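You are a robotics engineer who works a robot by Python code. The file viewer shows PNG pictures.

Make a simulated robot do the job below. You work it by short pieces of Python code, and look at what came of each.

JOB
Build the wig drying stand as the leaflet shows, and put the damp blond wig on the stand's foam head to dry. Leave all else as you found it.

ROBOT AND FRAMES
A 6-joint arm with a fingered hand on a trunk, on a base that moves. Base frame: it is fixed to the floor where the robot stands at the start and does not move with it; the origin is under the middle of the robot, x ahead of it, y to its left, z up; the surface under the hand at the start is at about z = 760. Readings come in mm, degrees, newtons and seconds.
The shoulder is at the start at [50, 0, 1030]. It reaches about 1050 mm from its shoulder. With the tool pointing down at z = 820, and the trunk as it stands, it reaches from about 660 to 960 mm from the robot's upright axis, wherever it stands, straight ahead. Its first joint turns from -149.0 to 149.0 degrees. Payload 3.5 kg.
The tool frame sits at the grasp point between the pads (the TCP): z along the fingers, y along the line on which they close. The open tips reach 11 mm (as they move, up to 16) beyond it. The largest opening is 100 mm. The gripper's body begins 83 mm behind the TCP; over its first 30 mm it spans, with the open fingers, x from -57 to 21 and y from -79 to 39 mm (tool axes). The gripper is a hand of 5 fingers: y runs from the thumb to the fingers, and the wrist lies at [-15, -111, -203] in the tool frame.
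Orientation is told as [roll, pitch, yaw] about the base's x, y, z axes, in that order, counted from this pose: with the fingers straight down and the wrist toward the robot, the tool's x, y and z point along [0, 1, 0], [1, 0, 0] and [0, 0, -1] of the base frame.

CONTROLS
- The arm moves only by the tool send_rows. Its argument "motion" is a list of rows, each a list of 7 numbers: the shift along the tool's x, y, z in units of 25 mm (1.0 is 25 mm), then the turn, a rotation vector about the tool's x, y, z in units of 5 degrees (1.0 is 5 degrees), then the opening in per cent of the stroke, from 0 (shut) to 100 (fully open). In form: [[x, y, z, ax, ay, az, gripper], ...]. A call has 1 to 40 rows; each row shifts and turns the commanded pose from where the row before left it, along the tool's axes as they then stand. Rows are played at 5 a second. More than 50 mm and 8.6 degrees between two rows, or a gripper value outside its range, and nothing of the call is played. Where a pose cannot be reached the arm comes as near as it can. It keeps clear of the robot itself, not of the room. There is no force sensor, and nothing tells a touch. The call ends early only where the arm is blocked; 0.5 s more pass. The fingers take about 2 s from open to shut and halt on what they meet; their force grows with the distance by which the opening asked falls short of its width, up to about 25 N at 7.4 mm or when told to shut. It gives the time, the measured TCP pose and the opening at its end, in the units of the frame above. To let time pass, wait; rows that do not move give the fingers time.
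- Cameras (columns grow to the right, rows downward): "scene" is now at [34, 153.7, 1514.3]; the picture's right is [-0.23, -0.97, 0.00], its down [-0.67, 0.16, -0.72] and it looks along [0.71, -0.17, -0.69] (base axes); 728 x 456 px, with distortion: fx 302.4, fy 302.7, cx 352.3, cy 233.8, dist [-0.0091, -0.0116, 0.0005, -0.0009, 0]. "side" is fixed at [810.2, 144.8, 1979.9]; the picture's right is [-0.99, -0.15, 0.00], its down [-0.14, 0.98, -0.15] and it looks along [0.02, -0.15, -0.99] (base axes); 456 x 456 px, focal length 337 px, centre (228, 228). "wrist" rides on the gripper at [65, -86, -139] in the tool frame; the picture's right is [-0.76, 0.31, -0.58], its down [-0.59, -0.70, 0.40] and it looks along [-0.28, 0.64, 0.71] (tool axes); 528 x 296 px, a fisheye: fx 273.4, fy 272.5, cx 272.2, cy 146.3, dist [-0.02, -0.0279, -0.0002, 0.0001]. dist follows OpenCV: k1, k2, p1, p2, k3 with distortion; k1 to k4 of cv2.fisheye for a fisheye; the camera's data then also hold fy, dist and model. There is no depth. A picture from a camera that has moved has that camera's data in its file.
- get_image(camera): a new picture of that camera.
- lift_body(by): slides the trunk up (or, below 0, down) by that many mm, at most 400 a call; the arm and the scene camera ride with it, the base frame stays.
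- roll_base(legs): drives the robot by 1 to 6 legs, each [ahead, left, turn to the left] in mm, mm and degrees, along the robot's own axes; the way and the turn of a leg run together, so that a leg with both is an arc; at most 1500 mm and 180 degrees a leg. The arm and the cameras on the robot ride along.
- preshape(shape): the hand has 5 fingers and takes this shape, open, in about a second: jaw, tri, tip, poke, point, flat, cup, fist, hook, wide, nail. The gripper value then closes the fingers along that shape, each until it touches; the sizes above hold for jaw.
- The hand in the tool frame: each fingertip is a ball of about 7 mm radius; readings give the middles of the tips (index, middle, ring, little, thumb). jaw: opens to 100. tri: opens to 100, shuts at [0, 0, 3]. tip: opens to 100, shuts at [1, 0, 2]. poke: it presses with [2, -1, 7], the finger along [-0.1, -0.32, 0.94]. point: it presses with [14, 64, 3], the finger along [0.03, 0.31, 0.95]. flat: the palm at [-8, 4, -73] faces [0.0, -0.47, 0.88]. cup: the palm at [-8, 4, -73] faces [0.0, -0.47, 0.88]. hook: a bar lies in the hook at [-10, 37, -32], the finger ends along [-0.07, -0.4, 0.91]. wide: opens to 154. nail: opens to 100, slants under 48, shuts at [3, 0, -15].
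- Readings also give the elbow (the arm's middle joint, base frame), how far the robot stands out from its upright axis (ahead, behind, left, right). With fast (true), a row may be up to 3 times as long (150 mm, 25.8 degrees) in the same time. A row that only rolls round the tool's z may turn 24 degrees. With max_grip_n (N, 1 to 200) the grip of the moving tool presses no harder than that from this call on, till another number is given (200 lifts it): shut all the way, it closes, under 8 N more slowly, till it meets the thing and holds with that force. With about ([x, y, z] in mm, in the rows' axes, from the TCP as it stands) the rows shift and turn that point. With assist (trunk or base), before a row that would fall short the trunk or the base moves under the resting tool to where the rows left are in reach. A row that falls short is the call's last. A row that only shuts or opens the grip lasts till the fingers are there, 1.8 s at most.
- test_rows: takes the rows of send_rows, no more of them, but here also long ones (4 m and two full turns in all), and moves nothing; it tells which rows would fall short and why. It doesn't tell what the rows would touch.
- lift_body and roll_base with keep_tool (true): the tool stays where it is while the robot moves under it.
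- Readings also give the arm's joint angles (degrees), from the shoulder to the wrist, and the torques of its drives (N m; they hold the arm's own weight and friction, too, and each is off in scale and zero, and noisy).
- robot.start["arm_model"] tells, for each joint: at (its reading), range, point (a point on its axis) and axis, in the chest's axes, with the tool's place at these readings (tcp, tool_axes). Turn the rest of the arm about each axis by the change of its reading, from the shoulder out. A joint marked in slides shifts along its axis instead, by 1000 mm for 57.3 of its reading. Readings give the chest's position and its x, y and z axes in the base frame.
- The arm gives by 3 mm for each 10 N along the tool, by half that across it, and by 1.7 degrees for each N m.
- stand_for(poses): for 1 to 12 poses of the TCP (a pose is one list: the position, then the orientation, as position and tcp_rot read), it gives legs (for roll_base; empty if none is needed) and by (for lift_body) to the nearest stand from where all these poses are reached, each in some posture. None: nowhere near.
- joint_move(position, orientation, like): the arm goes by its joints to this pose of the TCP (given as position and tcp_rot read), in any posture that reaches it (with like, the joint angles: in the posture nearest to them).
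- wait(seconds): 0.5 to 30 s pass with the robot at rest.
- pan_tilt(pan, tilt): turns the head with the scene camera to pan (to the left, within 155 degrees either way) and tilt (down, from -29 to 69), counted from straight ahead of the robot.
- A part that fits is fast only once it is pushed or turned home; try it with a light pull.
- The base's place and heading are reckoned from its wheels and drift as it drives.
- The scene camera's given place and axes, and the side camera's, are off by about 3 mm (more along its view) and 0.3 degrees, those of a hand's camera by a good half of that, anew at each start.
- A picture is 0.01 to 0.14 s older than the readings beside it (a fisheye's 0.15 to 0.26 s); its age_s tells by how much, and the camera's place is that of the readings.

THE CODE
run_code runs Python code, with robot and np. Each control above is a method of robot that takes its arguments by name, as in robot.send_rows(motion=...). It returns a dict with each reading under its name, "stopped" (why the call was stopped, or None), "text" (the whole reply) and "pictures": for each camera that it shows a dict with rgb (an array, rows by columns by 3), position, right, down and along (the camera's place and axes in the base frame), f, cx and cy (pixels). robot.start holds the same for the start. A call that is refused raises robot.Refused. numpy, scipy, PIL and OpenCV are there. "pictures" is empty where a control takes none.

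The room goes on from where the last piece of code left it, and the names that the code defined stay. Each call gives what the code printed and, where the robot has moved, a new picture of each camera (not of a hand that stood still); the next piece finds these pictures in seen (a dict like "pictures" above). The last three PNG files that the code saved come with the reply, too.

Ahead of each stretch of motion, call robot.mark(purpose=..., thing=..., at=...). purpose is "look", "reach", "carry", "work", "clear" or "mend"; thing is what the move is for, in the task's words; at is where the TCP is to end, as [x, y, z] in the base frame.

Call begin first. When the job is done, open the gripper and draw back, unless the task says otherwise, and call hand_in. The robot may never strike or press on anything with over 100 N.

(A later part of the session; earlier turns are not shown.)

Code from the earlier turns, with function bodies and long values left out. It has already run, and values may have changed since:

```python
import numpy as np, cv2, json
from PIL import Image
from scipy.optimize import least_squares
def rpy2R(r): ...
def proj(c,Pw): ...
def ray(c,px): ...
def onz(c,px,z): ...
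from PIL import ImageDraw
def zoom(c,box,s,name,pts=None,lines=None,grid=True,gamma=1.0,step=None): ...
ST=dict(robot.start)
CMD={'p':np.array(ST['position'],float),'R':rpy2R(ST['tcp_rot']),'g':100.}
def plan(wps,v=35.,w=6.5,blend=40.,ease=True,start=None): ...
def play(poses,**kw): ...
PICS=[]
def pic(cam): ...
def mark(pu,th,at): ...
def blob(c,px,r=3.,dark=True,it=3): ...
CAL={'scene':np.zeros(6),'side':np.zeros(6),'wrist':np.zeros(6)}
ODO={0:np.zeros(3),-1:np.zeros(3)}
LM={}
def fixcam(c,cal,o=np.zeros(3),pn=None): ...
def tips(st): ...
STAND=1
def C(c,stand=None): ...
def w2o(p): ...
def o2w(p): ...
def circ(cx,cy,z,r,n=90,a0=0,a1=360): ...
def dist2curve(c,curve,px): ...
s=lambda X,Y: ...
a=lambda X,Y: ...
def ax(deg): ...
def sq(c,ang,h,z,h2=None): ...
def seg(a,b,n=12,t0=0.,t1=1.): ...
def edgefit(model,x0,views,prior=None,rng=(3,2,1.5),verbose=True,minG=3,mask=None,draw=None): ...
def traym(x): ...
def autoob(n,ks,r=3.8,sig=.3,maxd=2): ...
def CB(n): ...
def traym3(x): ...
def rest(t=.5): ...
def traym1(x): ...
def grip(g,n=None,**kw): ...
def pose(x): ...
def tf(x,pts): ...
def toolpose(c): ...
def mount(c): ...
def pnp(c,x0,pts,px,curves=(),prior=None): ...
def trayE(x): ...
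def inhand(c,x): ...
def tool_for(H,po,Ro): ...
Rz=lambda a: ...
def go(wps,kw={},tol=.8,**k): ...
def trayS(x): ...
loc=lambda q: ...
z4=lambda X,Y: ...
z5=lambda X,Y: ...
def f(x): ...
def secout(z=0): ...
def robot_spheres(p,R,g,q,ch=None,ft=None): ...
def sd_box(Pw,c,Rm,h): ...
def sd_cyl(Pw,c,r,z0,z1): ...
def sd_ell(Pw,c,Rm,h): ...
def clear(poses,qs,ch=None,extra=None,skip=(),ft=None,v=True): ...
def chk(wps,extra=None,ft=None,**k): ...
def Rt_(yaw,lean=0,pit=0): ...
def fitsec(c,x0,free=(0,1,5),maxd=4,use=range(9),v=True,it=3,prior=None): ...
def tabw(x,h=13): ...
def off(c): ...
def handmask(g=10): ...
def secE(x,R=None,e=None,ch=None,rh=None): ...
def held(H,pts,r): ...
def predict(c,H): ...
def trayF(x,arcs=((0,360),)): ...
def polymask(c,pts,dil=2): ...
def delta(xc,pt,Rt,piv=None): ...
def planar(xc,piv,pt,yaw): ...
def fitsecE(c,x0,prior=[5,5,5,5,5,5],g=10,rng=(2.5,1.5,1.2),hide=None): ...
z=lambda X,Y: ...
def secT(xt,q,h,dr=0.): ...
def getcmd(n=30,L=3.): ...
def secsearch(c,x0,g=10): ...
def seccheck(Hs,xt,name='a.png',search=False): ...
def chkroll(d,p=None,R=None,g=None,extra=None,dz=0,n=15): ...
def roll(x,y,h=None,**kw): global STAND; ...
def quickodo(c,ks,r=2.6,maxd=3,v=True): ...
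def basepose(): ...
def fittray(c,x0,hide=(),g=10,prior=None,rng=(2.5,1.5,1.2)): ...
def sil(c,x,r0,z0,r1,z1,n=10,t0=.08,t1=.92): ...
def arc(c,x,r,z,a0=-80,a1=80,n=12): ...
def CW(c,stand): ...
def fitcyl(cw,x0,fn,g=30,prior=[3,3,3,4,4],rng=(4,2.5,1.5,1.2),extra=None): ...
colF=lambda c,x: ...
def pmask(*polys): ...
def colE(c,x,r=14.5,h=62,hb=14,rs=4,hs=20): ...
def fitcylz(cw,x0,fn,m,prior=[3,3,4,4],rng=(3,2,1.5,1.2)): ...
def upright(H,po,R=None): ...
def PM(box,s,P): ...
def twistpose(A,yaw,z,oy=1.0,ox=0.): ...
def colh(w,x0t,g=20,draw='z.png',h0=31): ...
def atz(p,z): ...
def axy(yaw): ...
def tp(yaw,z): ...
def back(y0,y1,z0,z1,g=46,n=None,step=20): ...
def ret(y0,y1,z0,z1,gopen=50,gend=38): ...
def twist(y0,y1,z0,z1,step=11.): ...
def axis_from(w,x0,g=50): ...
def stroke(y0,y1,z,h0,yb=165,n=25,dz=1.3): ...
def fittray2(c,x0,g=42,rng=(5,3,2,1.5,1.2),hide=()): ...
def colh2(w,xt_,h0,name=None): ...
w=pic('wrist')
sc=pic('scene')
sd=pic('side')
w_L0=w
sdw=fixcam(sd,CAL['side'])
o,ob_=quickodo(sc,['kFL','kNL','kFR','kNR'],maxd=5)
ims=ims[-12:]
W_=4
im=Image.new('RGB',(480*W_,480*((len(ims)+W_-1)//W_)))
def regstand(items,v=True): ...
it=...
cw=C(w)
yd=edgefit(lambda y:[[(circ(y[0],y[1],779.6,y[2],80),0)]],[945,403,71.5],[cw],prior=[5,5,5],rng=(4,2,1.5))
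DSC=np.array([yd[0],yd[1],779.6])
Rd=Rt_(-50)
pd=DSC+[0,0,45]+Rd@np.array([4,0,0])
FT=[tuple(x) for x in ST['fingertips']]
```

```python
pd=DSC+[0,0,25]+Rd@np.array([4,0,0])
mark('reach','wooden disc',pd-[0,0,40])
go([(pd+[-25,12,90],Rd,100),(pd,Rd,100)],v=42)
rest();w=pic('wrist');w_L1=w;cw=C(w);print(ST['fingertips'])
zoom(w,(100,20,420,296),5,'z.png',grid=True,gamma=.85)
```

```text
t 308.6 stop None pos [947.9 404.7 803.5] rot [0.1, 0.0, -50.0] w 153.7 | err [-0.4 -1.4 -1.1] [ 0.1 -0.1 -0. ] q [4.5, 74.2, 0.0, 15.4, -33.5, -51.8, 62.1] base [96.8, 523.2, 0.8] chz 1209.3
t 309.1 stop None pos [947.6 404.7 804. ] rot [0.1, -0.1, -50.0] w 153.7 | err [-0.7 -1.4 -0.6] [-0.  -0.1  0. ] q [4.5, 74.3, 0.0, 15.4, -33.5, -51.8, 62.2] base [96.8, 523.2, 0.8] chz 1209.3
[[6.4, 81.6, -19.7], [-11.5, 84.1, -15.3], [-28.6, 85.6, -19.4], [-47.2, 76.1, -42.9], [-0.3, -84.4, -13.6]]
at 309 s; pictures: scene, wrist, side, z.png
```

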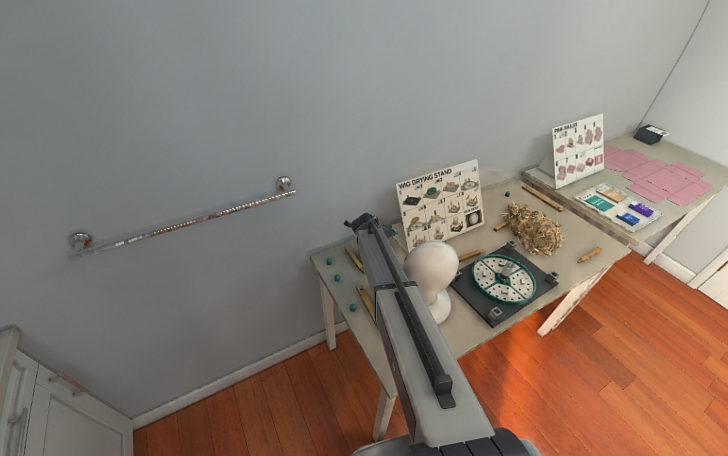

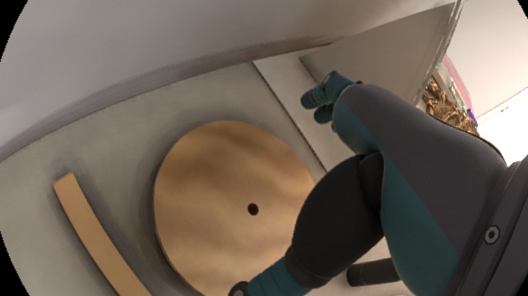

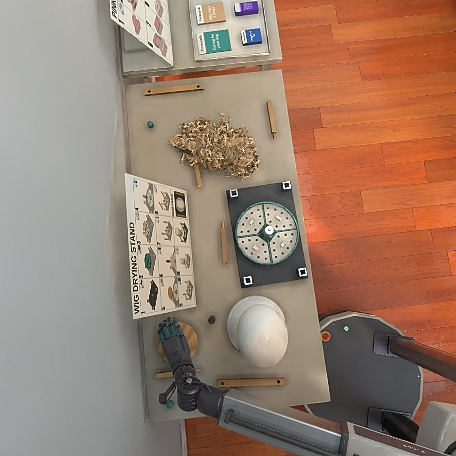

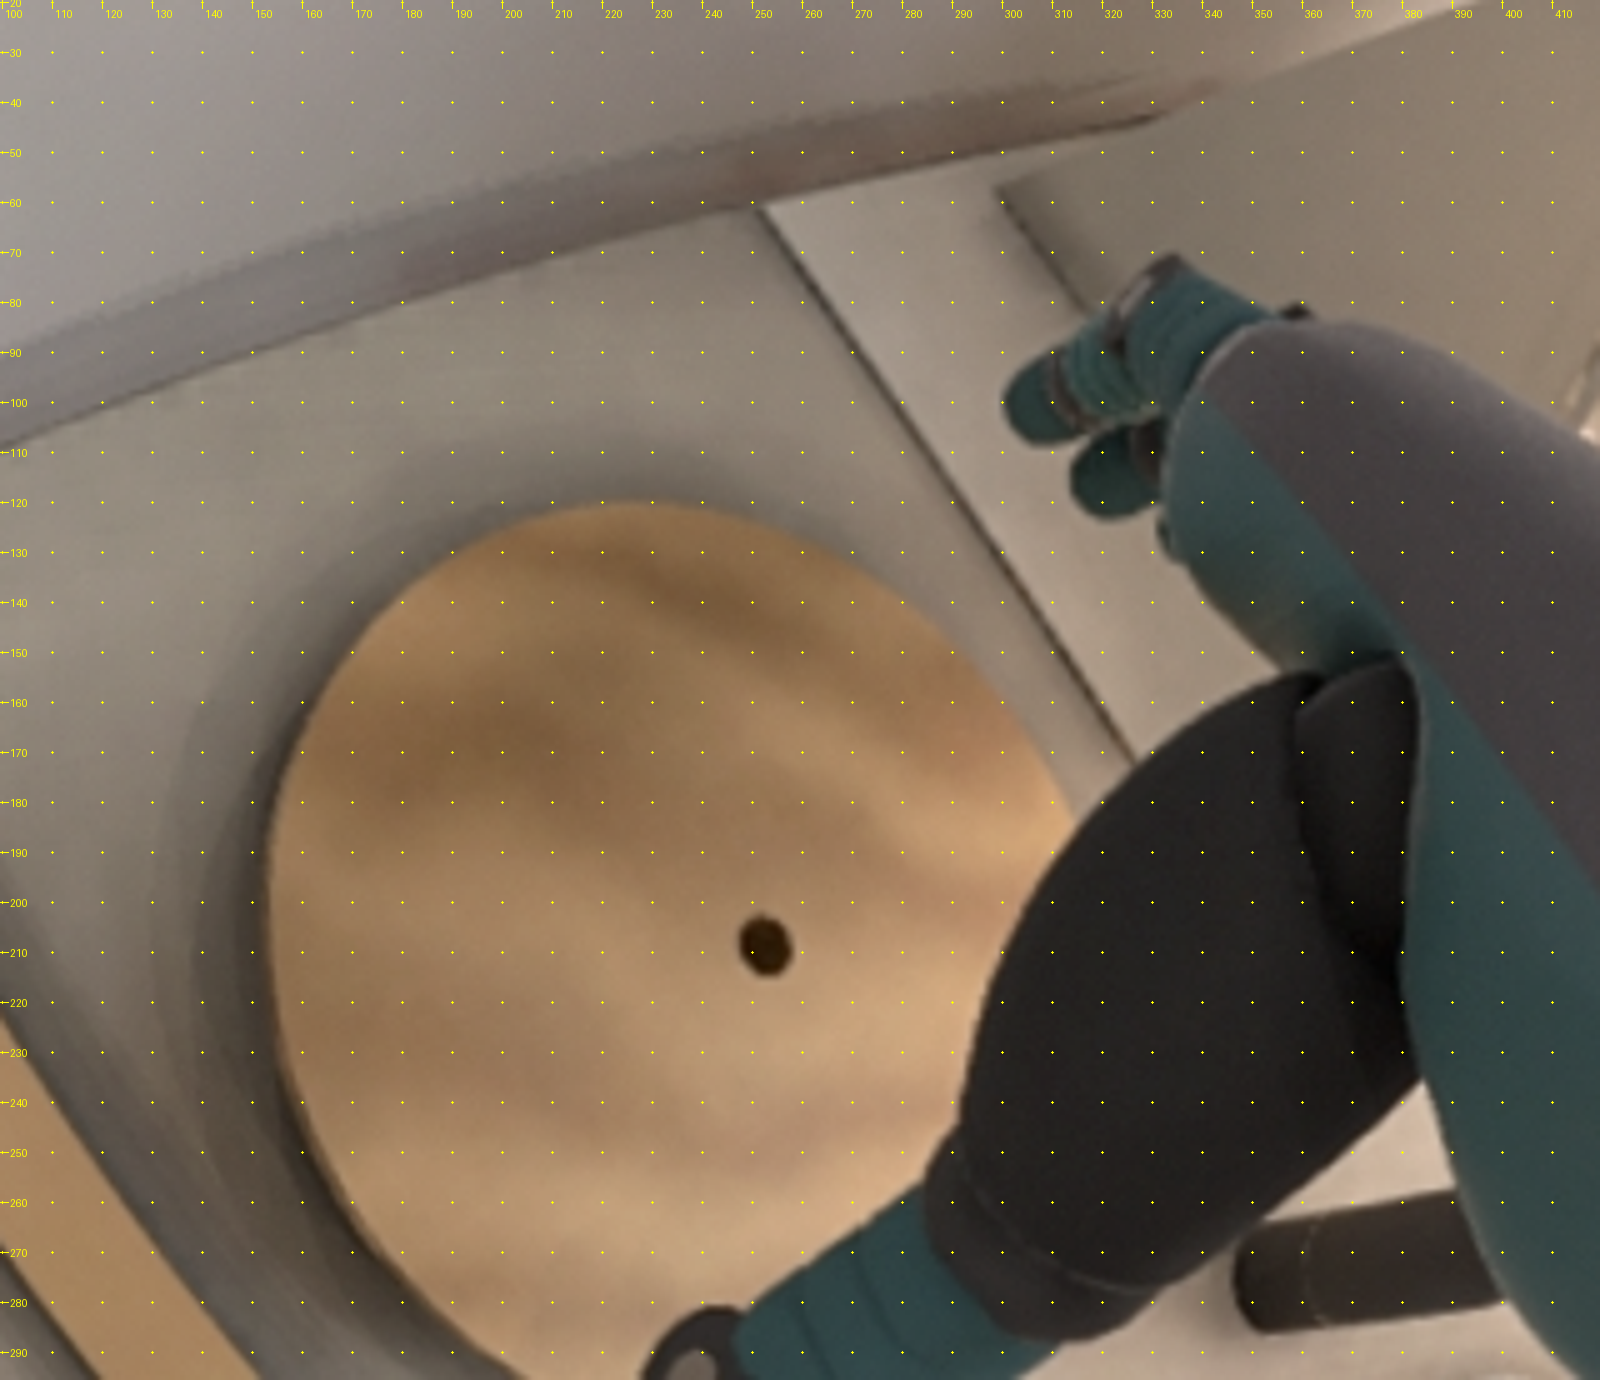

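```python
def maskpoly(P):
    m=np.zeros((296,528),np.uint8);cv2.fillPoly(m,[np.array(P,np.int32)],1);return m>0
mW=maskpoly([(222,296),(228,280),(245,274),(279,254),(289,215),(310,182),(345,155),(326,130),(308,118),(296,100),(333,66),(528,150),(528,296)])
def discE(x,r=70.,rh=4.):
    return [(tf(x,circ(0,0,0,r,120)),0),(tf(x,circ(0,0,0,rh,24)),0)]
y=edgefit(lambda y:[discE([y[0],y[1],y[2],0,0,0],y[3],y[4])]*2,[*DSC,70,4],[C(w_L0),cw],prior=[5,5,5,3,2],rng=(4,2,1.5),mask=[None,mW])
y2=edgefit(lambda z:[discE([*z,0],y[3],y[4])],[*y[:3],0,0],[cw],prior=[5,5,5,3,3],rng=(3,2,1.5),mask=[mW])
print(off(w)[0]);p_,R_=toolpose(w);print('centre in tool',R_.T@(y2[:3]-p_))
DR,DH=y[3],y[4]
```

```text
fit [945.17, 402.51, 780.98, 69.55, 4.22] sd [0.06, 0.15, 0.23, 0.09, 0.06] n 238 med px 0.33
fit [945.19, 402.52, 781.47, 0.29, 0.3] sd [0.06, 0.09, 0.2, 0.13, 0.17] n 93 med px 0.13
[-1.2 -1.8 -2.9]
centre in tool [-2.7  0.1 20.2]
at 309 s; pictures: none, as the robot has not moved
```

```python
pg=CMD['p']+[0,0,-34.5]
go([(pg,Rd,100)],v=12)
grip(70,15);rest(.6);w=pic('wrist');w_L2=w;cw=C(w);print(ST['fingertips'],ST['joint torques'])
zoom(w,(100,20,420,296),5,'z.png',grid=True,gamma=.85)
```

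```text
t 310.6 stop None pos [947.6 405.1 771.1] rot [0.1, -0.1, -50.0] w 153.7 | err [-0.7 -1.   1. ] [-0.  -0.1  0. ] q [4.4, 71.9, 0.0, 16.0, -34.6, -49.9, 64.0] base [96.8, 523.2, 0.8] chz 1209.3
t 311.9 stop None pos [948.4 404.6 773.4] rot [0.1, -0.2, -49.7] w 136.2 | err [ 0.1 -1.5  3.3] [-0.1 -0.2  0.3] q [4.4, 72.0, 0.0, 15.9, -34.7, -49.9, 63.9] base [96.8, 523.2, 0.8] chz 1209.4
tips [[5.6, 72.4, -13.0], [-10.7, 75.5, -7.9], [-28.0, 71.9, -8.1], [-44.1, 64.1, -28.7], [0.3, -75.2, -7.8]]
t 312.5 stop None pos [948.4 404.7 773.4] rot [0.2, -0.1, -49.9] w 136.2 | err [ 0.1 -1.4  3.3] [ 0.1 -0.2  0.1] q [4.4, 72.0, 0.0, 15.9, -34.6, -50.0, 63.9] base [96.8, 523.2, 0.8] chz 1209.3
[[5.6, 72.4, -13.0], [-10.7, 75.5, -7.9], [-27.0, 72.2, -9.0], [-44.1, 64.1, -28.7], [0.3, -75.2, -7.8]] [0.08, 16.65, -0.95, -7.83, -0.22, 0.08, -0.07]
at 312 s; pictures: scene, wrist, side, z.png
```

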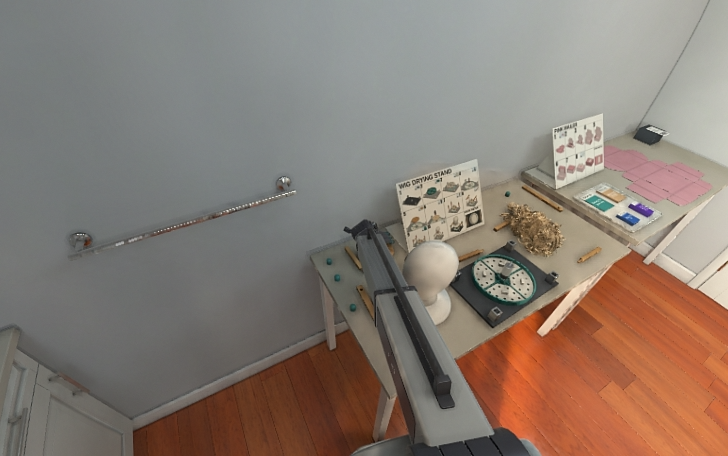

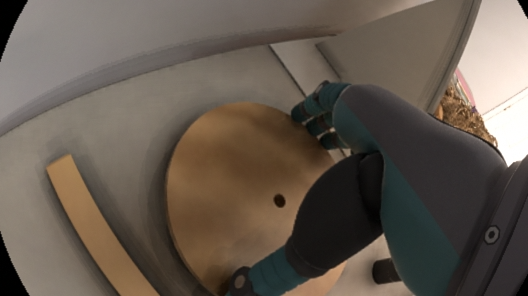

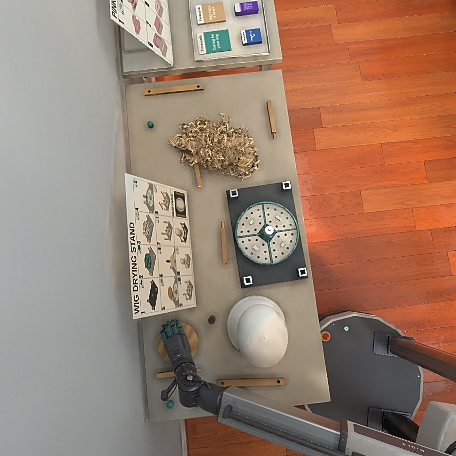

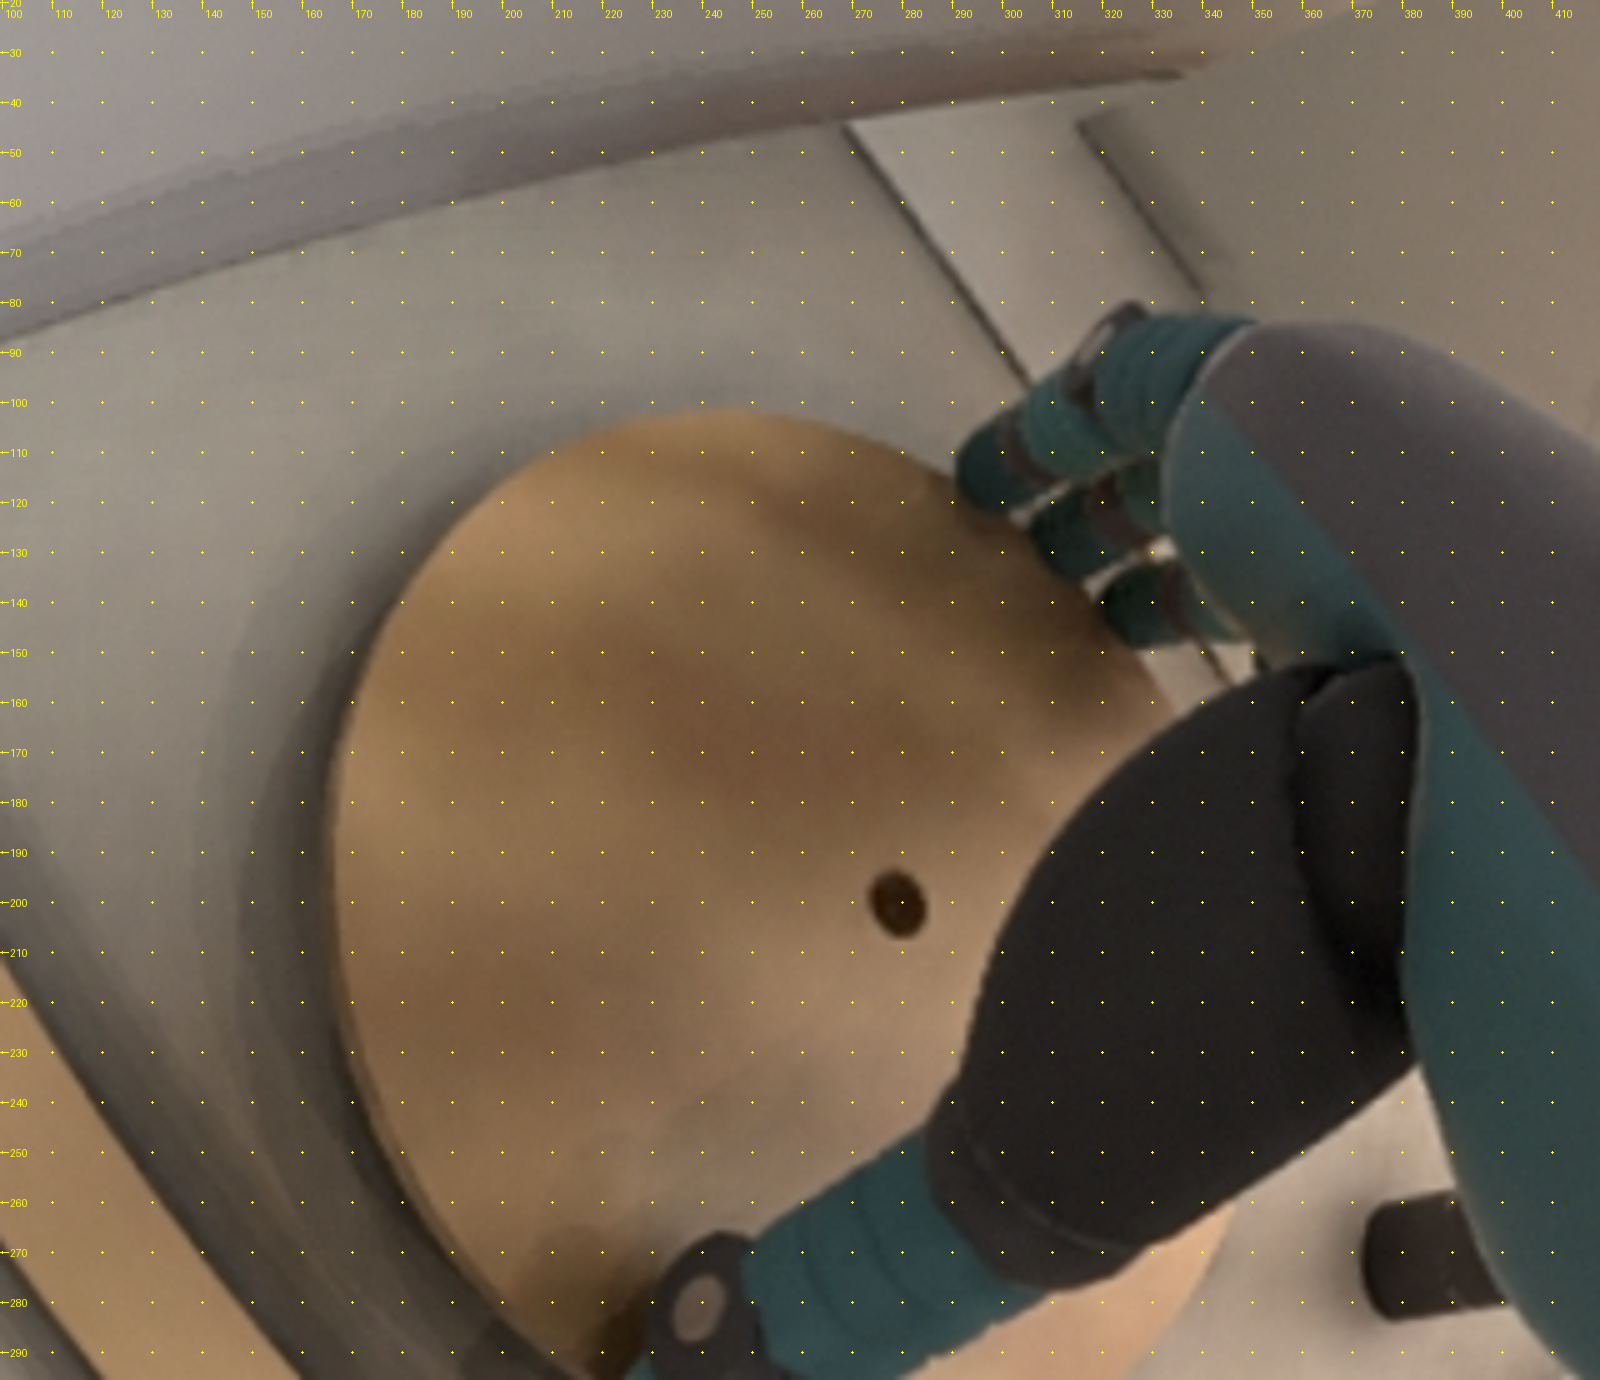

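```python
mW2=maskpoly([(222,296),(228,272),(245,262),(282,242),(289,215),(310,180),(335,160),(316,146),(304,130),(286,116),(300,94),(325,74),(528,150),(528,296),(352,296),(352,256),(320,282),(280,296)])
def fitdisc(w,x0):
    cw=C(w);y=edgefit(lambda z:[discE([*z,0],DR,DH)],x0[:5],[cw],prior=[5,5,5,4,4],rng=(4,2,1.5),mask=[mW2]);x=np.r_[y,0]
    H=inhand(w,x);print('in tool',H[0].round(2),'normal',H[1][:,2].round(3));return x,H
xd,Hd=fitdisc(w,[945.2,402.5,781.5,0,0])
zoom(cw,(150,150,260,296),8,'z.png',grid=False,gamma=.7,lines=[tf(xd,circ(0,0,-t,DR,120)) for t in (0,6)])
```

```text
fit [945.01, 403.79, 780.87, 0.32, 0.02] sd [0.06, 0.08, 0.1, 0.16, 0.1] n 81 med px 0.12
in tool [-3.9 -0.7 -9.5] normal [ 0.  0. -1.]
at 312 s; pictures: z.png
```

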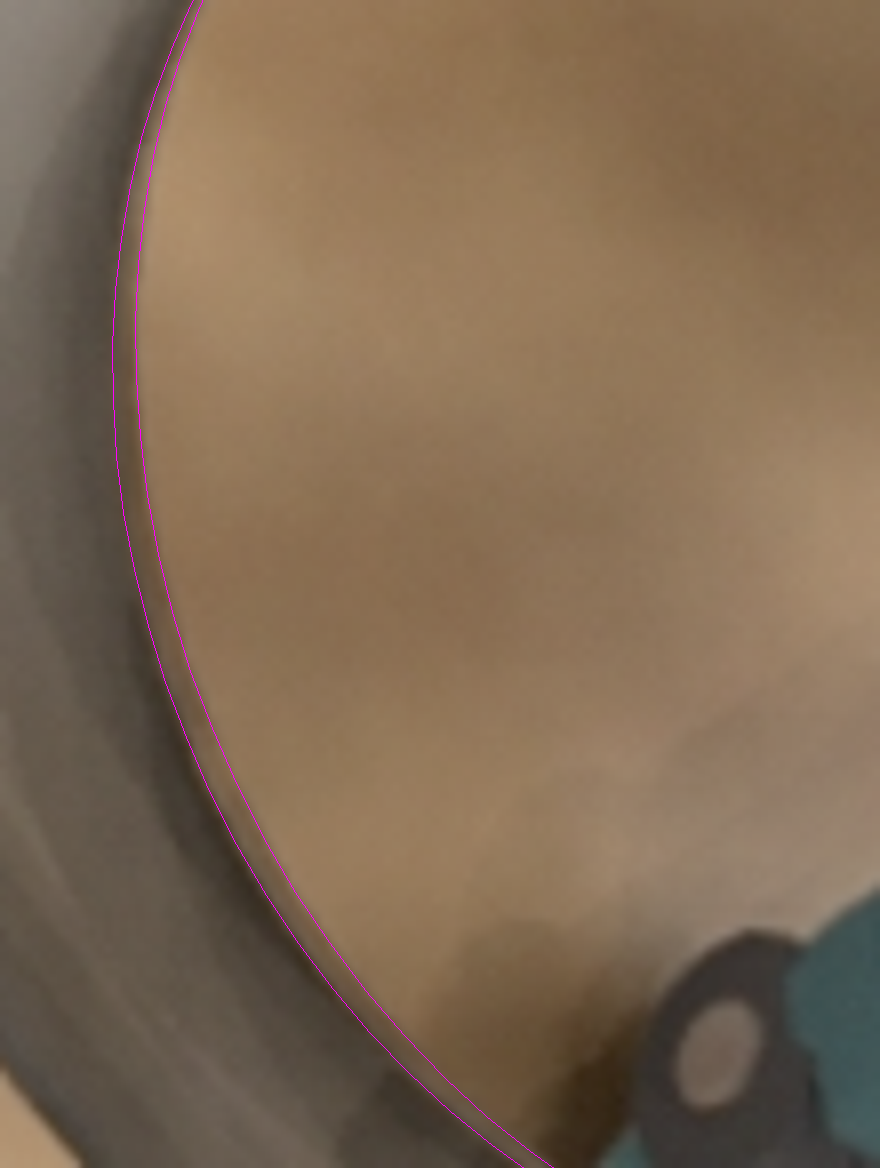

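```python
p=CMD['p'].copy()
play([(p,Rd,93),(p-[0,0,1],Rd,95),(p-[0,0,3.3],Rd,95),(p-[0,0,3.3],Rd,95)])
grip(70,15);rest(.5);print(ST['fingertips'],ST['joint torques'])
w=pic('wrist');xd,Hd=fitdisc(w,xd)
```

```text
t 314.3 stop None pos [948.7 404.  768.1] rot [0.1, 0.0, -49.9] w 146.5 | err [ 0.4 -2.1  1.3] [ 0.1 -0.1  0.1] q [4.5, 71.6, 0.0, 16.0, -34.6, -49.7, 64.0] base [96.8, 523.2, 0.8] chz 1209.3
t 315.2 stop None pos [950.6 404.  768.6] rot [0.1, 0.0, -49.9] w 133.0 | err [ 2.3 -2.1  1.8] [ 0.1 -0.1  0.1] q [4.5, 71.8, 0.0, 16.0, -34.6, -49.8, 63.9] base [96.8, 523.2, 0.8] chz 1209.4
tips [[7.2, 70.6, -10.0], [-12.1, 70.8, -6.7], [-28.7, 70.2, -7.3], [-42.7, 63.0, -27.6], [0.5, -80.6, -10.6]]
t 315.7 stop None pos [950.8 403.5 768.6] rot [0.1, 0.2, -49.9] w 140.0 | err [ 2.5 -2.6  1.8] [0.2 0.1 0.1] q [4.5, 71.8, 0.0, 16.1, -34.3, -49.9, 63.7] base [96.8, 523.2, 0.8] chz 1209.3
[[7.2, 70.6, -10.0], [-10.8, 70.8, -6.0], [-26.7, 69.1, -6.7], [-42.7, 63.0, -27.6], [1.2, -81.9, -10.7]] [-0.58, 15.36, -0.87, -8.34, -0.18, 0.15, -0.08]
fit [942.62, 405.79, 781.48, -0.34, 0.06] sd [0.06, 0.09, 0.11, 0.19, 0.09] n 76 med px 0.10
in tool [ -4.   -5.3 -13.6] normal [ 0. -0. -1.]
at 316 s; pictures: scene, wrist, side
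```

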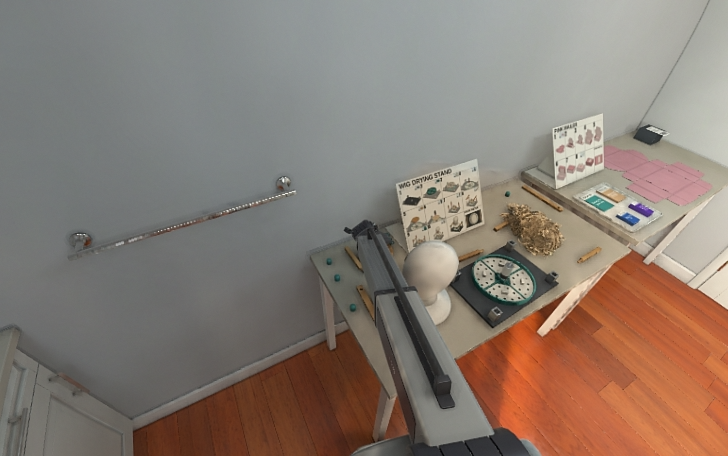

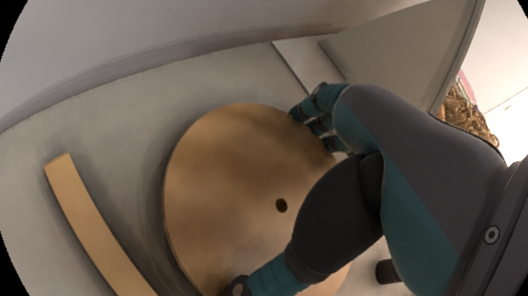

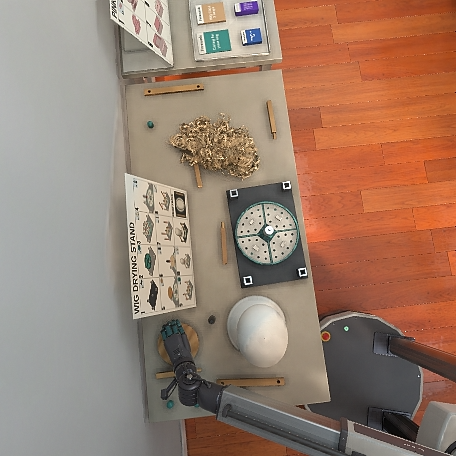

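```python
FT=[tuple(x) for x in ST['fingertips']]
AXO=basepose()[0]*[1,1,0];print(AXO)
Rp=Rt_(-45)
pT=AXO+[0,0,903]-Rp@Hd[0]*[1,1,0]
p=np.array([950.,404.5,CMD['p'][2]])
path=[(p+[0,0,40],Rd,70),(p+[-25,0,130],Rd,70),(np.array([860,250,1020.]),Rt_(-48),70),(np.array([745,70,985.]),Rp,70),(pT,Rp,70)]
ex=held(Hd,circ(0,0,-3,64,16),9)
chk(path,extra=ex,ft=FT,v=38)
mark('carry','wooden disc',pT-[0,0,50])
go([(p+[0,0,6],Rd,70),(p+[0,0,45],Rd,70)],v=16,ease=True)
rest();w=pic('wrist');w_L3=w;xd,Hd=fitdisc(w,xd+[0,0,43,0,0,0]);print(ST['fingertips'],ST['joint torques'])
```

```text
[698.4 -21.8   0. ]
20 rows; max ik err 0.0 qmin [  4.3  72.8   0.    9.  -34.4 -59.1  -0.9] qmax [ 46.5  90.7   0.   15.7   0.5 -44.2  63.5] max step [3.4 2.5 0.  1.  2.8 2.1 4.7] end [ 46.5  81.3   0.   11.3   0.5 -44.2  -0.9]
clear {'leaflet': (31, 5, 21), 'table': (12, 0, 11), 'head': (34, 11, 25), 'stud': (24, 19, 11)}
t 317.4 stop None pos [950.  403.6 811.9] rot [0.1, -0.1, -49.9] w 110.9 | err [ 0.  -0.9  0.1] [-0.  -0.1  0.1] q [4.5, 74.9, 0.0, 15.4, -33.2, -52.4, 61.7] base [96.8, 523.2, 0.8] chz 1209.3
t 317.9 stop None pos [950.1 404.  812.7] rot [0.1, -0.1, -49.9] w 107.3 | err [ 0.1 -0.5  0.9] [-0.  -0.1  0.1] q [4.5, 75.0, 0.0, 15.4, -33.2, -52.4, 61.7] base [96.8, 523.2, 0.8] chz 1209.3
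fit [939.56, 407.28, 824.46, -2.81, -2.24] sd [0.14, 0.23, 0.73, 1.75, 0.28] n 7 med px 0.11
in tool [ -5.2  -8.8 -13.3] normal [ 0.  -0.1 -1. ]
[[6.0, 58.7, -1.6], [-11.3, 61.0, 0.8], [-27.7, 61.0, -1.8], [-43.3, 56.8, -24.0], [0.5, -62.3, 1.2]] [0.35, 19.42, -0.92, -7.15, -0.55, 0.53, -0.02]
at 318 s; pictures: scene, wrist, side
```

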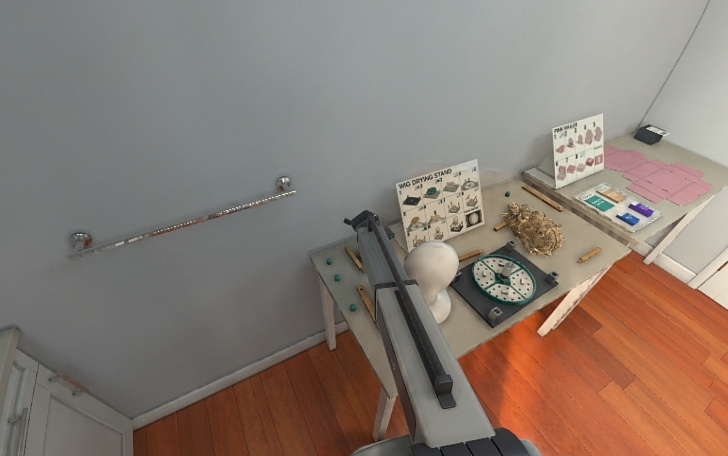

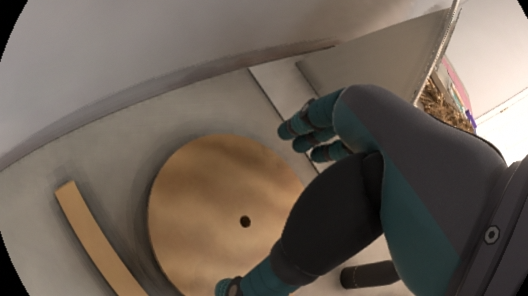

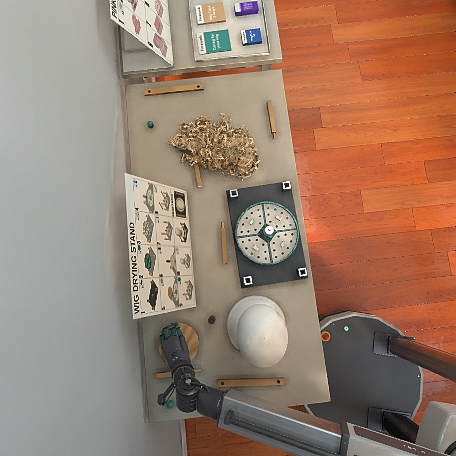

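```python
w_L2b=PICS[-2]
ims=[]
for w_ in (w_L1,w_L2,w_L2b,w_L3):
    ims.append(zoom(w_,(190,226,300,296),4.5,None,gamma=.6))
for w_ in (w_L1,w_L2,w_L2b,w_L3):
    ims.append(zoom(w_,(260,70,370,170),4.5,None,gamma=.6))
im=Image.new('RGB',(495*4,315+450))
for k,a_ in enumerate(ims):im.paste(a_,(495*(k%4),315*(k//4)))
im.save('z.png')
xd3=edgefit(lambda z:[discE([*z,0],DR,DH)],[943,405,781.5,0,0],[C(w_L3)],prior=[5,5,5,4,4],rng=(6,4,2,1.5),mask=[mW2])
```

```text
fit [941.14, 406.31, 781.82, 0.22, 0.31] sd [0.06, 0.09, 0.22, 0.15, 0.2] n 91 med px 0.14
at 318 s; pictures: z.png
```

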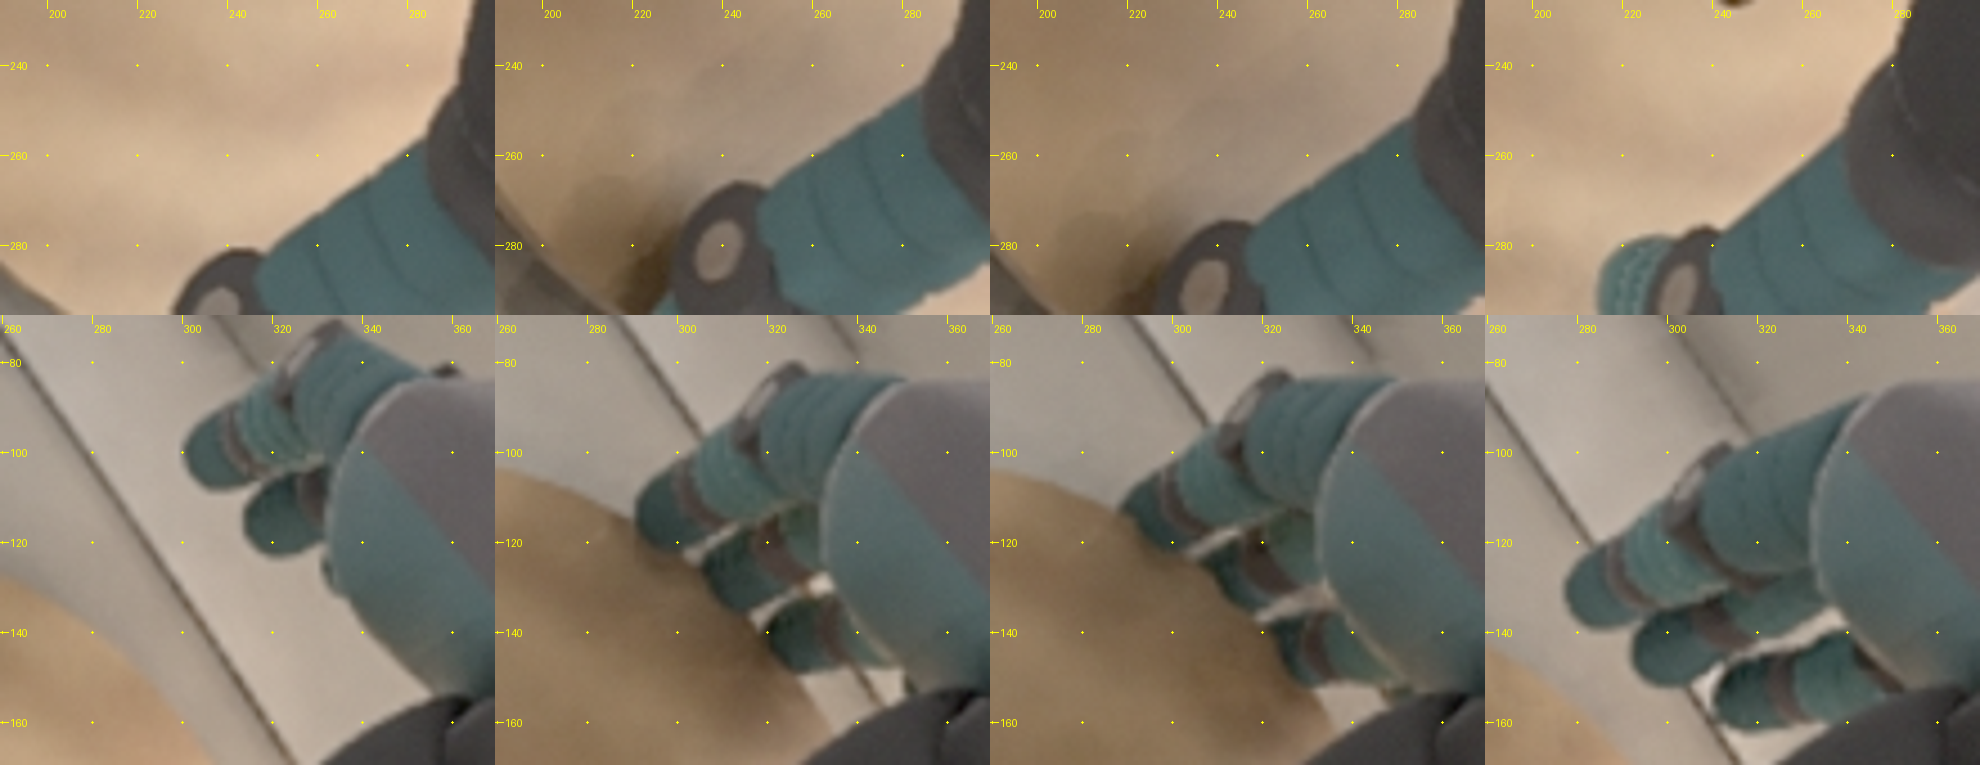

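```python
def tray_(w_,px):
    cw=C(w_);o,d=ray(cw,px);p,R=toolpose(w_);return R.T@(o-p),R.T@d
for xx in (6,9,12):
  print('x',xx)
  for w_,px,tip in ((w_L1,(238,294),(-84.4,-13.6)),(w_L2,(239.5,281.3),(-75.2,-7.8)),(w_L2b,(237.3,288.5),(-81.9,-10.7)),(w_L3,(232.5,290),(-62.3,1.2))):
    o,d=tray_(w_,px);P=o+d*(xx-o[0])/d[0];v=np.array(tip)-P[1:];print(P.round(1),'tip-joint',v.round(1),'len %.1f slant %.0f'%(np.linalg.norm(v),np.degrees(np.arctan2(-v[0],v[1]))))
```

```text
x 6
[  6.  -65.9 -22.8] tip-joint [-18.5   9.2] len 20.7 slant 64
[  6.  -59.  -19.3] tip-joint [-16.2  11.5] len 19.8 slant 55
[  6. -63. -20.] tip-joint [-18.9   9.3] len 21.1 slant 64
[  6.  -64.1 -15.9] tip-joint [ 1.8 17.1] len 17.2 slant -6
x 9
[  9.  -66.8 -28.5] tip-joint [-17.6  14.9] len 23.1 slant 50
[  9.  -60.3 -25.2] tip-joint [-14.9  17.4] len 22.9 slant 40
[  9.  -64.1 -25.9] tip-joint [-17.8  15.2] len 23.4 slant 50
[  9.  -65.1 -22. ] tip-joint [ 2.8 23.2] len 23.4 slant -7
x 12
[ 12.  -67.7 -34.3] tip-joint [-16.7  20.7] len 26.6 slant 39
[ 12.  -61.6 -31.2] tip-joint [-13.6  23.4] len 27.1 slant 30
[ 12.  -65.1 -31.8] tip-joint [-16.8  21.1] len 27.0 slant 38
[ 12.  -66.1 -28.1] tip-joint [ 3.8 29.3] len 29.6 slant -7
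at 318 s; pictures: none, as the robot has not moved
```

```python
p_,R_=toolpose(w_L3);cen=np.array(ST['position'])+xd3[:3]-p_;print(cen)
Rg=Rt_(-50,-6,-2.2)
hx=Rt_(-50)[:,0]
pg=np.array([(cen[0]+xd3[0])/2+.8,(cen[1]+xd3[1])/2+.8,772.3])+hx*5.5
print(pg)
mark('mend','wooden disc',pg)
play([(CMD['p'],Rd,85)]+plan([(pg+[0,0,22],Rg,100)],v=10,w=3)[:0],max_grip_n=5) if False else None
go([(pg+[0,0,25],Rg,100),(pg+[0,0,6],Rg,99),(pg,Rg,97)],v=7,w=2.5,kw=dict(max_grip_n=5))
rest();w=pic('wrist');xd,Hd=fitdisc(w,[*xd3,0]);print(ST['fingertips']);T=tips(ST);cz=(np.array(ST['position'])+rpy2R(ST['tcp_rot'])@Hd[0]);print('tips rel disc top',(T-cz)[:,2].round(1),'radial',np.linalg.norm((T-cz)[:,:2],axis=1).round(1))
```

```text
[942.  406.4 783.3]
[946.6 410.7 772.3]
t 319.9 stop None pos [946.2 409.2 772. ] rot [-6.1, 2.0, -50.4] w 148.4 | err [-0.4 -1.5 -0.3] [-0.2 -0.  -0.2] q [3.3, 72.8, 0.0, 16.9, -35.2, -56.7, 61.4] base [96.8, 523.2, 0.8] chz 1209.3
t 320.4 stop None pos [946.2 409.2 772.2] rot [-6.1, 2.0, -50.4] w 148.8 | err [-0.4 -1.5 -0.1] [-0.2 -0.  -0.2] q [3.3, 72.8, 0.0, 16.9, -35.2, -56.7, 61.4] base [96.8, 523.2, 0.8] chz 1209.3
fit [942.47, 405.86, 781.72, 0.38, 0.06] sd [0.05, 0.11, 0.12, 0.16, 0.1] n 75 med px 0.10
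in tool [-6.7 -0.1 -9.4] normal [-0.1 -0.  -1. ]
[[5.5, 79.7, -18.1], [-11.2, 81.0, -13.9], [-28.0, 82.3, -16.2], [-45.8, 75.1, -40.1], [-0.5, -82.8, -13.4]]
tips rel disc top [ 4.6  2.1  6.2 32.1  6.2] radial [81.1 81.4 85.2 84.3 82.7]
at 320 s; pictures: scene, wrist, side
```

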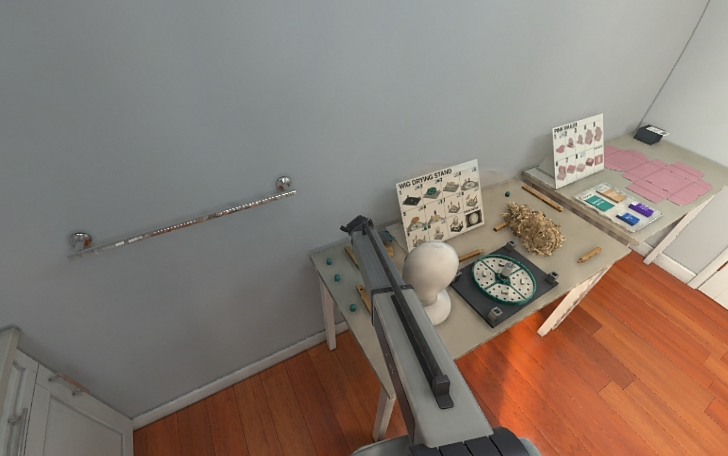

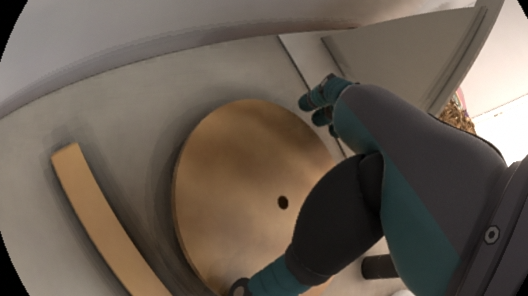

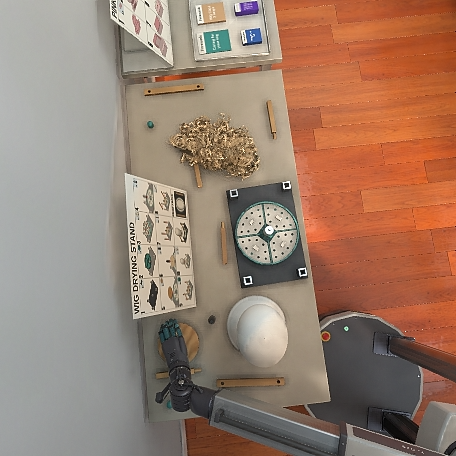

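```python
def tipsrel():
    global w,xd,Hd
    w=pic('wrist');xd,Hd=fitdisc(w,xd);T=tips(ST);cz=(np.array(ST['position'])+rpy2R(ST['tcp_rot'])@Hd[0]);print(ST['fingertips'],ST['joint torques']);print('tips rel disc top',(T-cz)[:,2].round(1),'radial',np.linalg.norm((T-cz)[:,:2],axis=1).round(1))
grip(80,5);rest(.6);tipsrel()
zoom(w,(180,90,360,296),5,'z.png',gamma=.6)
```

```text
t 321.7 stop None pos [946.6 409.9 773.6] rot [-6.1, 2.0, -50.3] w 135.1 | err [ 0.  -0.8  1.3] [-0.2 -0.  -0.1] q [3.3, 72.9, 0.0, 16.9, -35.1, -56.8, 61.2] base [96.8, 523.2, 0.8] chz 1209.4
tips [[6.9, 72.1, -11.1], [-11.5, 74.2, -8.1], [-27.9, 70.4, -7.4], [-42.8, 64.2, -28.4], [-0.3, -73.8, -4.4]]
t 322.3 stop None pos [946.6 410.  773.3] rot [-6.2, 1.9, -50.4] w 132.5 | err [ 0.  -0.7  1. ] [-0.3 -0.  -0.2] q [3.2, 72.8, 0.0, 16.9, -35.3, -56.7, 61.4] base [96.8, 523.2, 0.8] chz 1209.3
fit [941.05, 407.32, 781.72, 0.27, 0.13] sd [0.05, 0.1, 0.12, 0.16, 0.1] n 77 med px 0.09
in tool [-7.  -1.9 -8.7] normal [-0.1 -0.  -1. ]
[[6.9, 72.1, -11.1], [-11.1, 74.9, -8.2], [-27.9, 70.4, -7.4], [-42.8, 64.2, -28.4], [-0.4, -73.2, -4.3]] [0.63, 18.43, -0.81, -7.67, -0.65, 0.25, -0.02]
tips rel disc top [-1.5 -2.5 -1.4 21.3 -2.7] radial [75.3 76.8 75.2 74.7 71.7]
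at 322 s; pictures: scene, wrist, side, z.png
```

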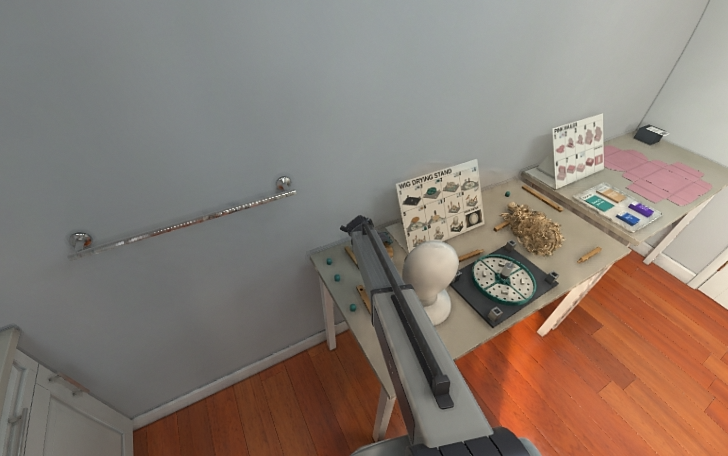

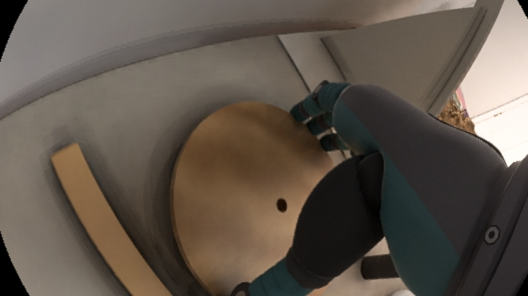

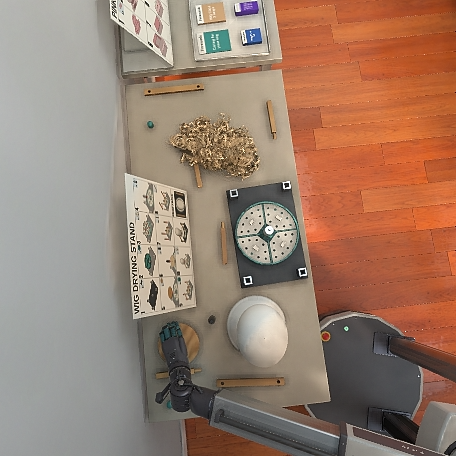

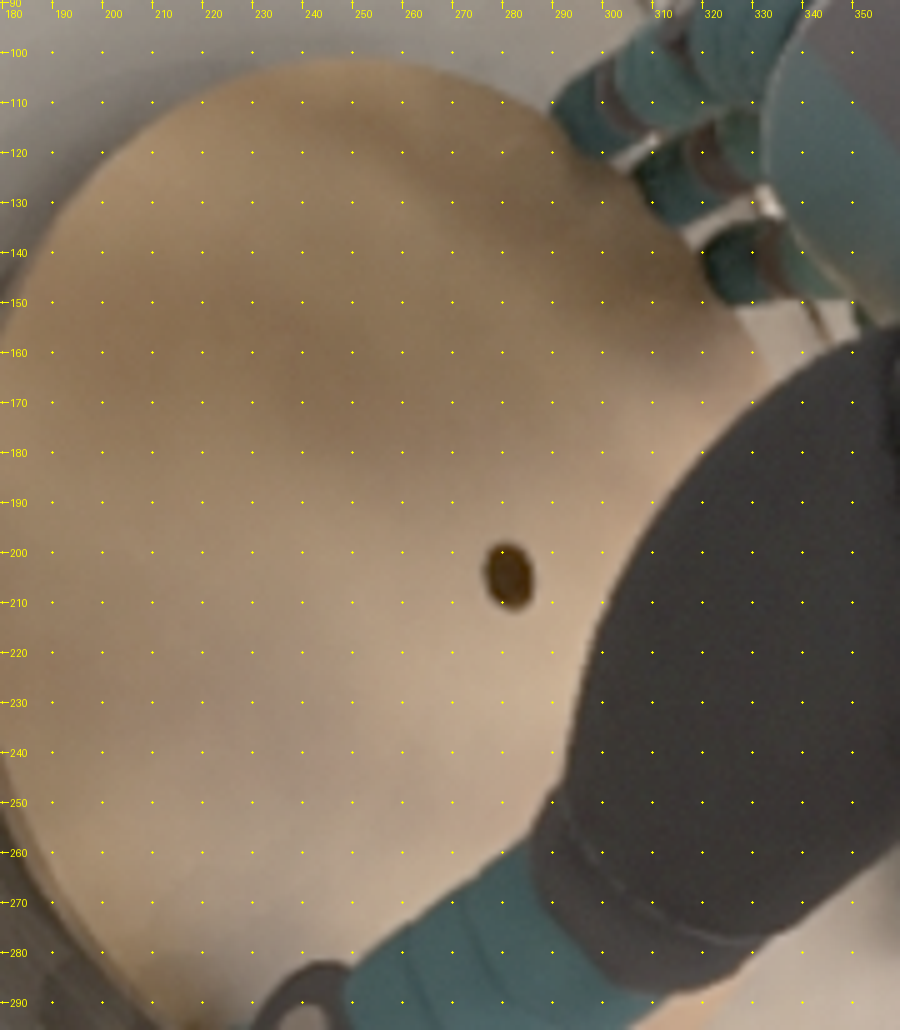

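```python
mark('carry','wooden disc',pT-[0,0,50])
p=CMD['p'].copy()
play([(p+[0,0,z],Rg,80) for z in (2,5,9,14,19,22)])
rest();xd=xd+[0,0,20,0,0,0];tipsrel()
```

```text
t 323.9 stop None pos [946.3 409.9 794. ] rot [-6.2, 2.0, -50.3] w 124.8 | err [-0.3 -0.8 -0.3] [-0.3  0.  -0.1] q [3.2, 74.3, 0.0, 16.6, -34.7, -58.0, 60.4] base [96.8, 523.2, 0.8] chz 1209.3
t 324.4 stop None pos [945.9 409.4 794. ] rot [-6.2, 2.0, -50.3] w 123.1 | err [-0.7 -1.3 -0.3] [-0.3  0.  -0.1] q [3.3, 74.3, 0.0, 16.5, -34.7, -58.0, 60.3] base [96.8, 523.2, 0.8] chz 1209.3
fit [940.69, 408.87, 807.41, 3.21, 11.12] sd [0.97, 1.31, 0.63, 0.44, 1.17] n 8 med px 0.10
in tool [ -6.5  -2.1 -14.7] normal [ 0.   0.1 -1. ]
[[6.5, 67.0, -6.6], [-11.0, 69.0, -2.8], [-27.3, 68.3, -6.2], [-42.8, 64.2, -28.4], [-0.4, -70.0, -3.5]] [0.33, 19.99, -0.89, -7.29, -0.62, 0.39, -0.02]
tips rel disc top [-11.8 -13.8  -8.6  15.3  -9.4] radial [69.8 70.9 73.4 75.3 68.5]
at 324 s; pictures: scene, wrist, side
```

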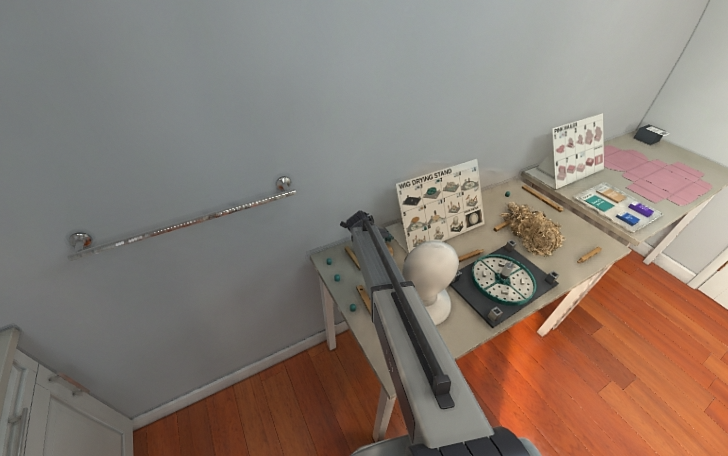

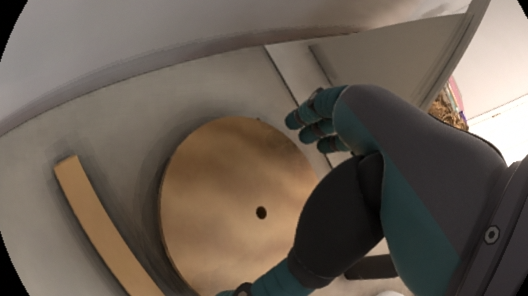

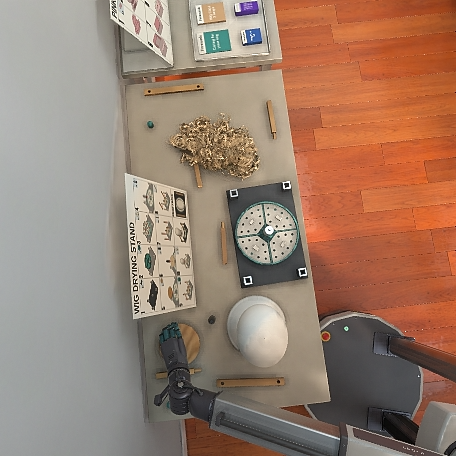

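```python
w_L4=w;cw=C(w)
xd=np.r_[edgefit(lambda z:[discE([*z,0],DR,DH)],[940,408,781.7,0,0],[cw],prior=[5,5,5,4,4],rng=(6,4,2,1.5),mask=[mW2]),0]
zoom(w,(140,100,340,296),6,'z.png',gamma=.55)
ims=[]
for i in (53,54,55,71,73):
    p=PICS[i];cw_=fixcam(p,CAL['wrist'],ODO[2]);P=LM['disc']-[0,0,8];q=proj(cw_,[P])[0];d=np.linalg.norm(P-cw_['position']);hw=85*273/d
    ims.append(zoom(cw_,(q[0]-hw,q[1]-hw,q[0]+hw,q[1]+hw),8,None,grid=False,gamma=.6,lines=[circ(*LM['disc'][:2],z,69.5,60) for z in (781.5,761.5)]).resize((620,620),Image.BICUBIC))
im=Image.new('RGB',(620*3,620*2))
for k,a_ in enumerate(ims):im.paste(a_,(620*(k%3),620*(k//3)))
im.save('z2.png')
```

```text
fit [937.99, 409.09, 781.01, 0.14, 0.15] sd [0.05, 0.1, 0.19, 0.12, 0.16] n 91 med px 0.13
at 324 s; pictures: z.png, z2.png
```

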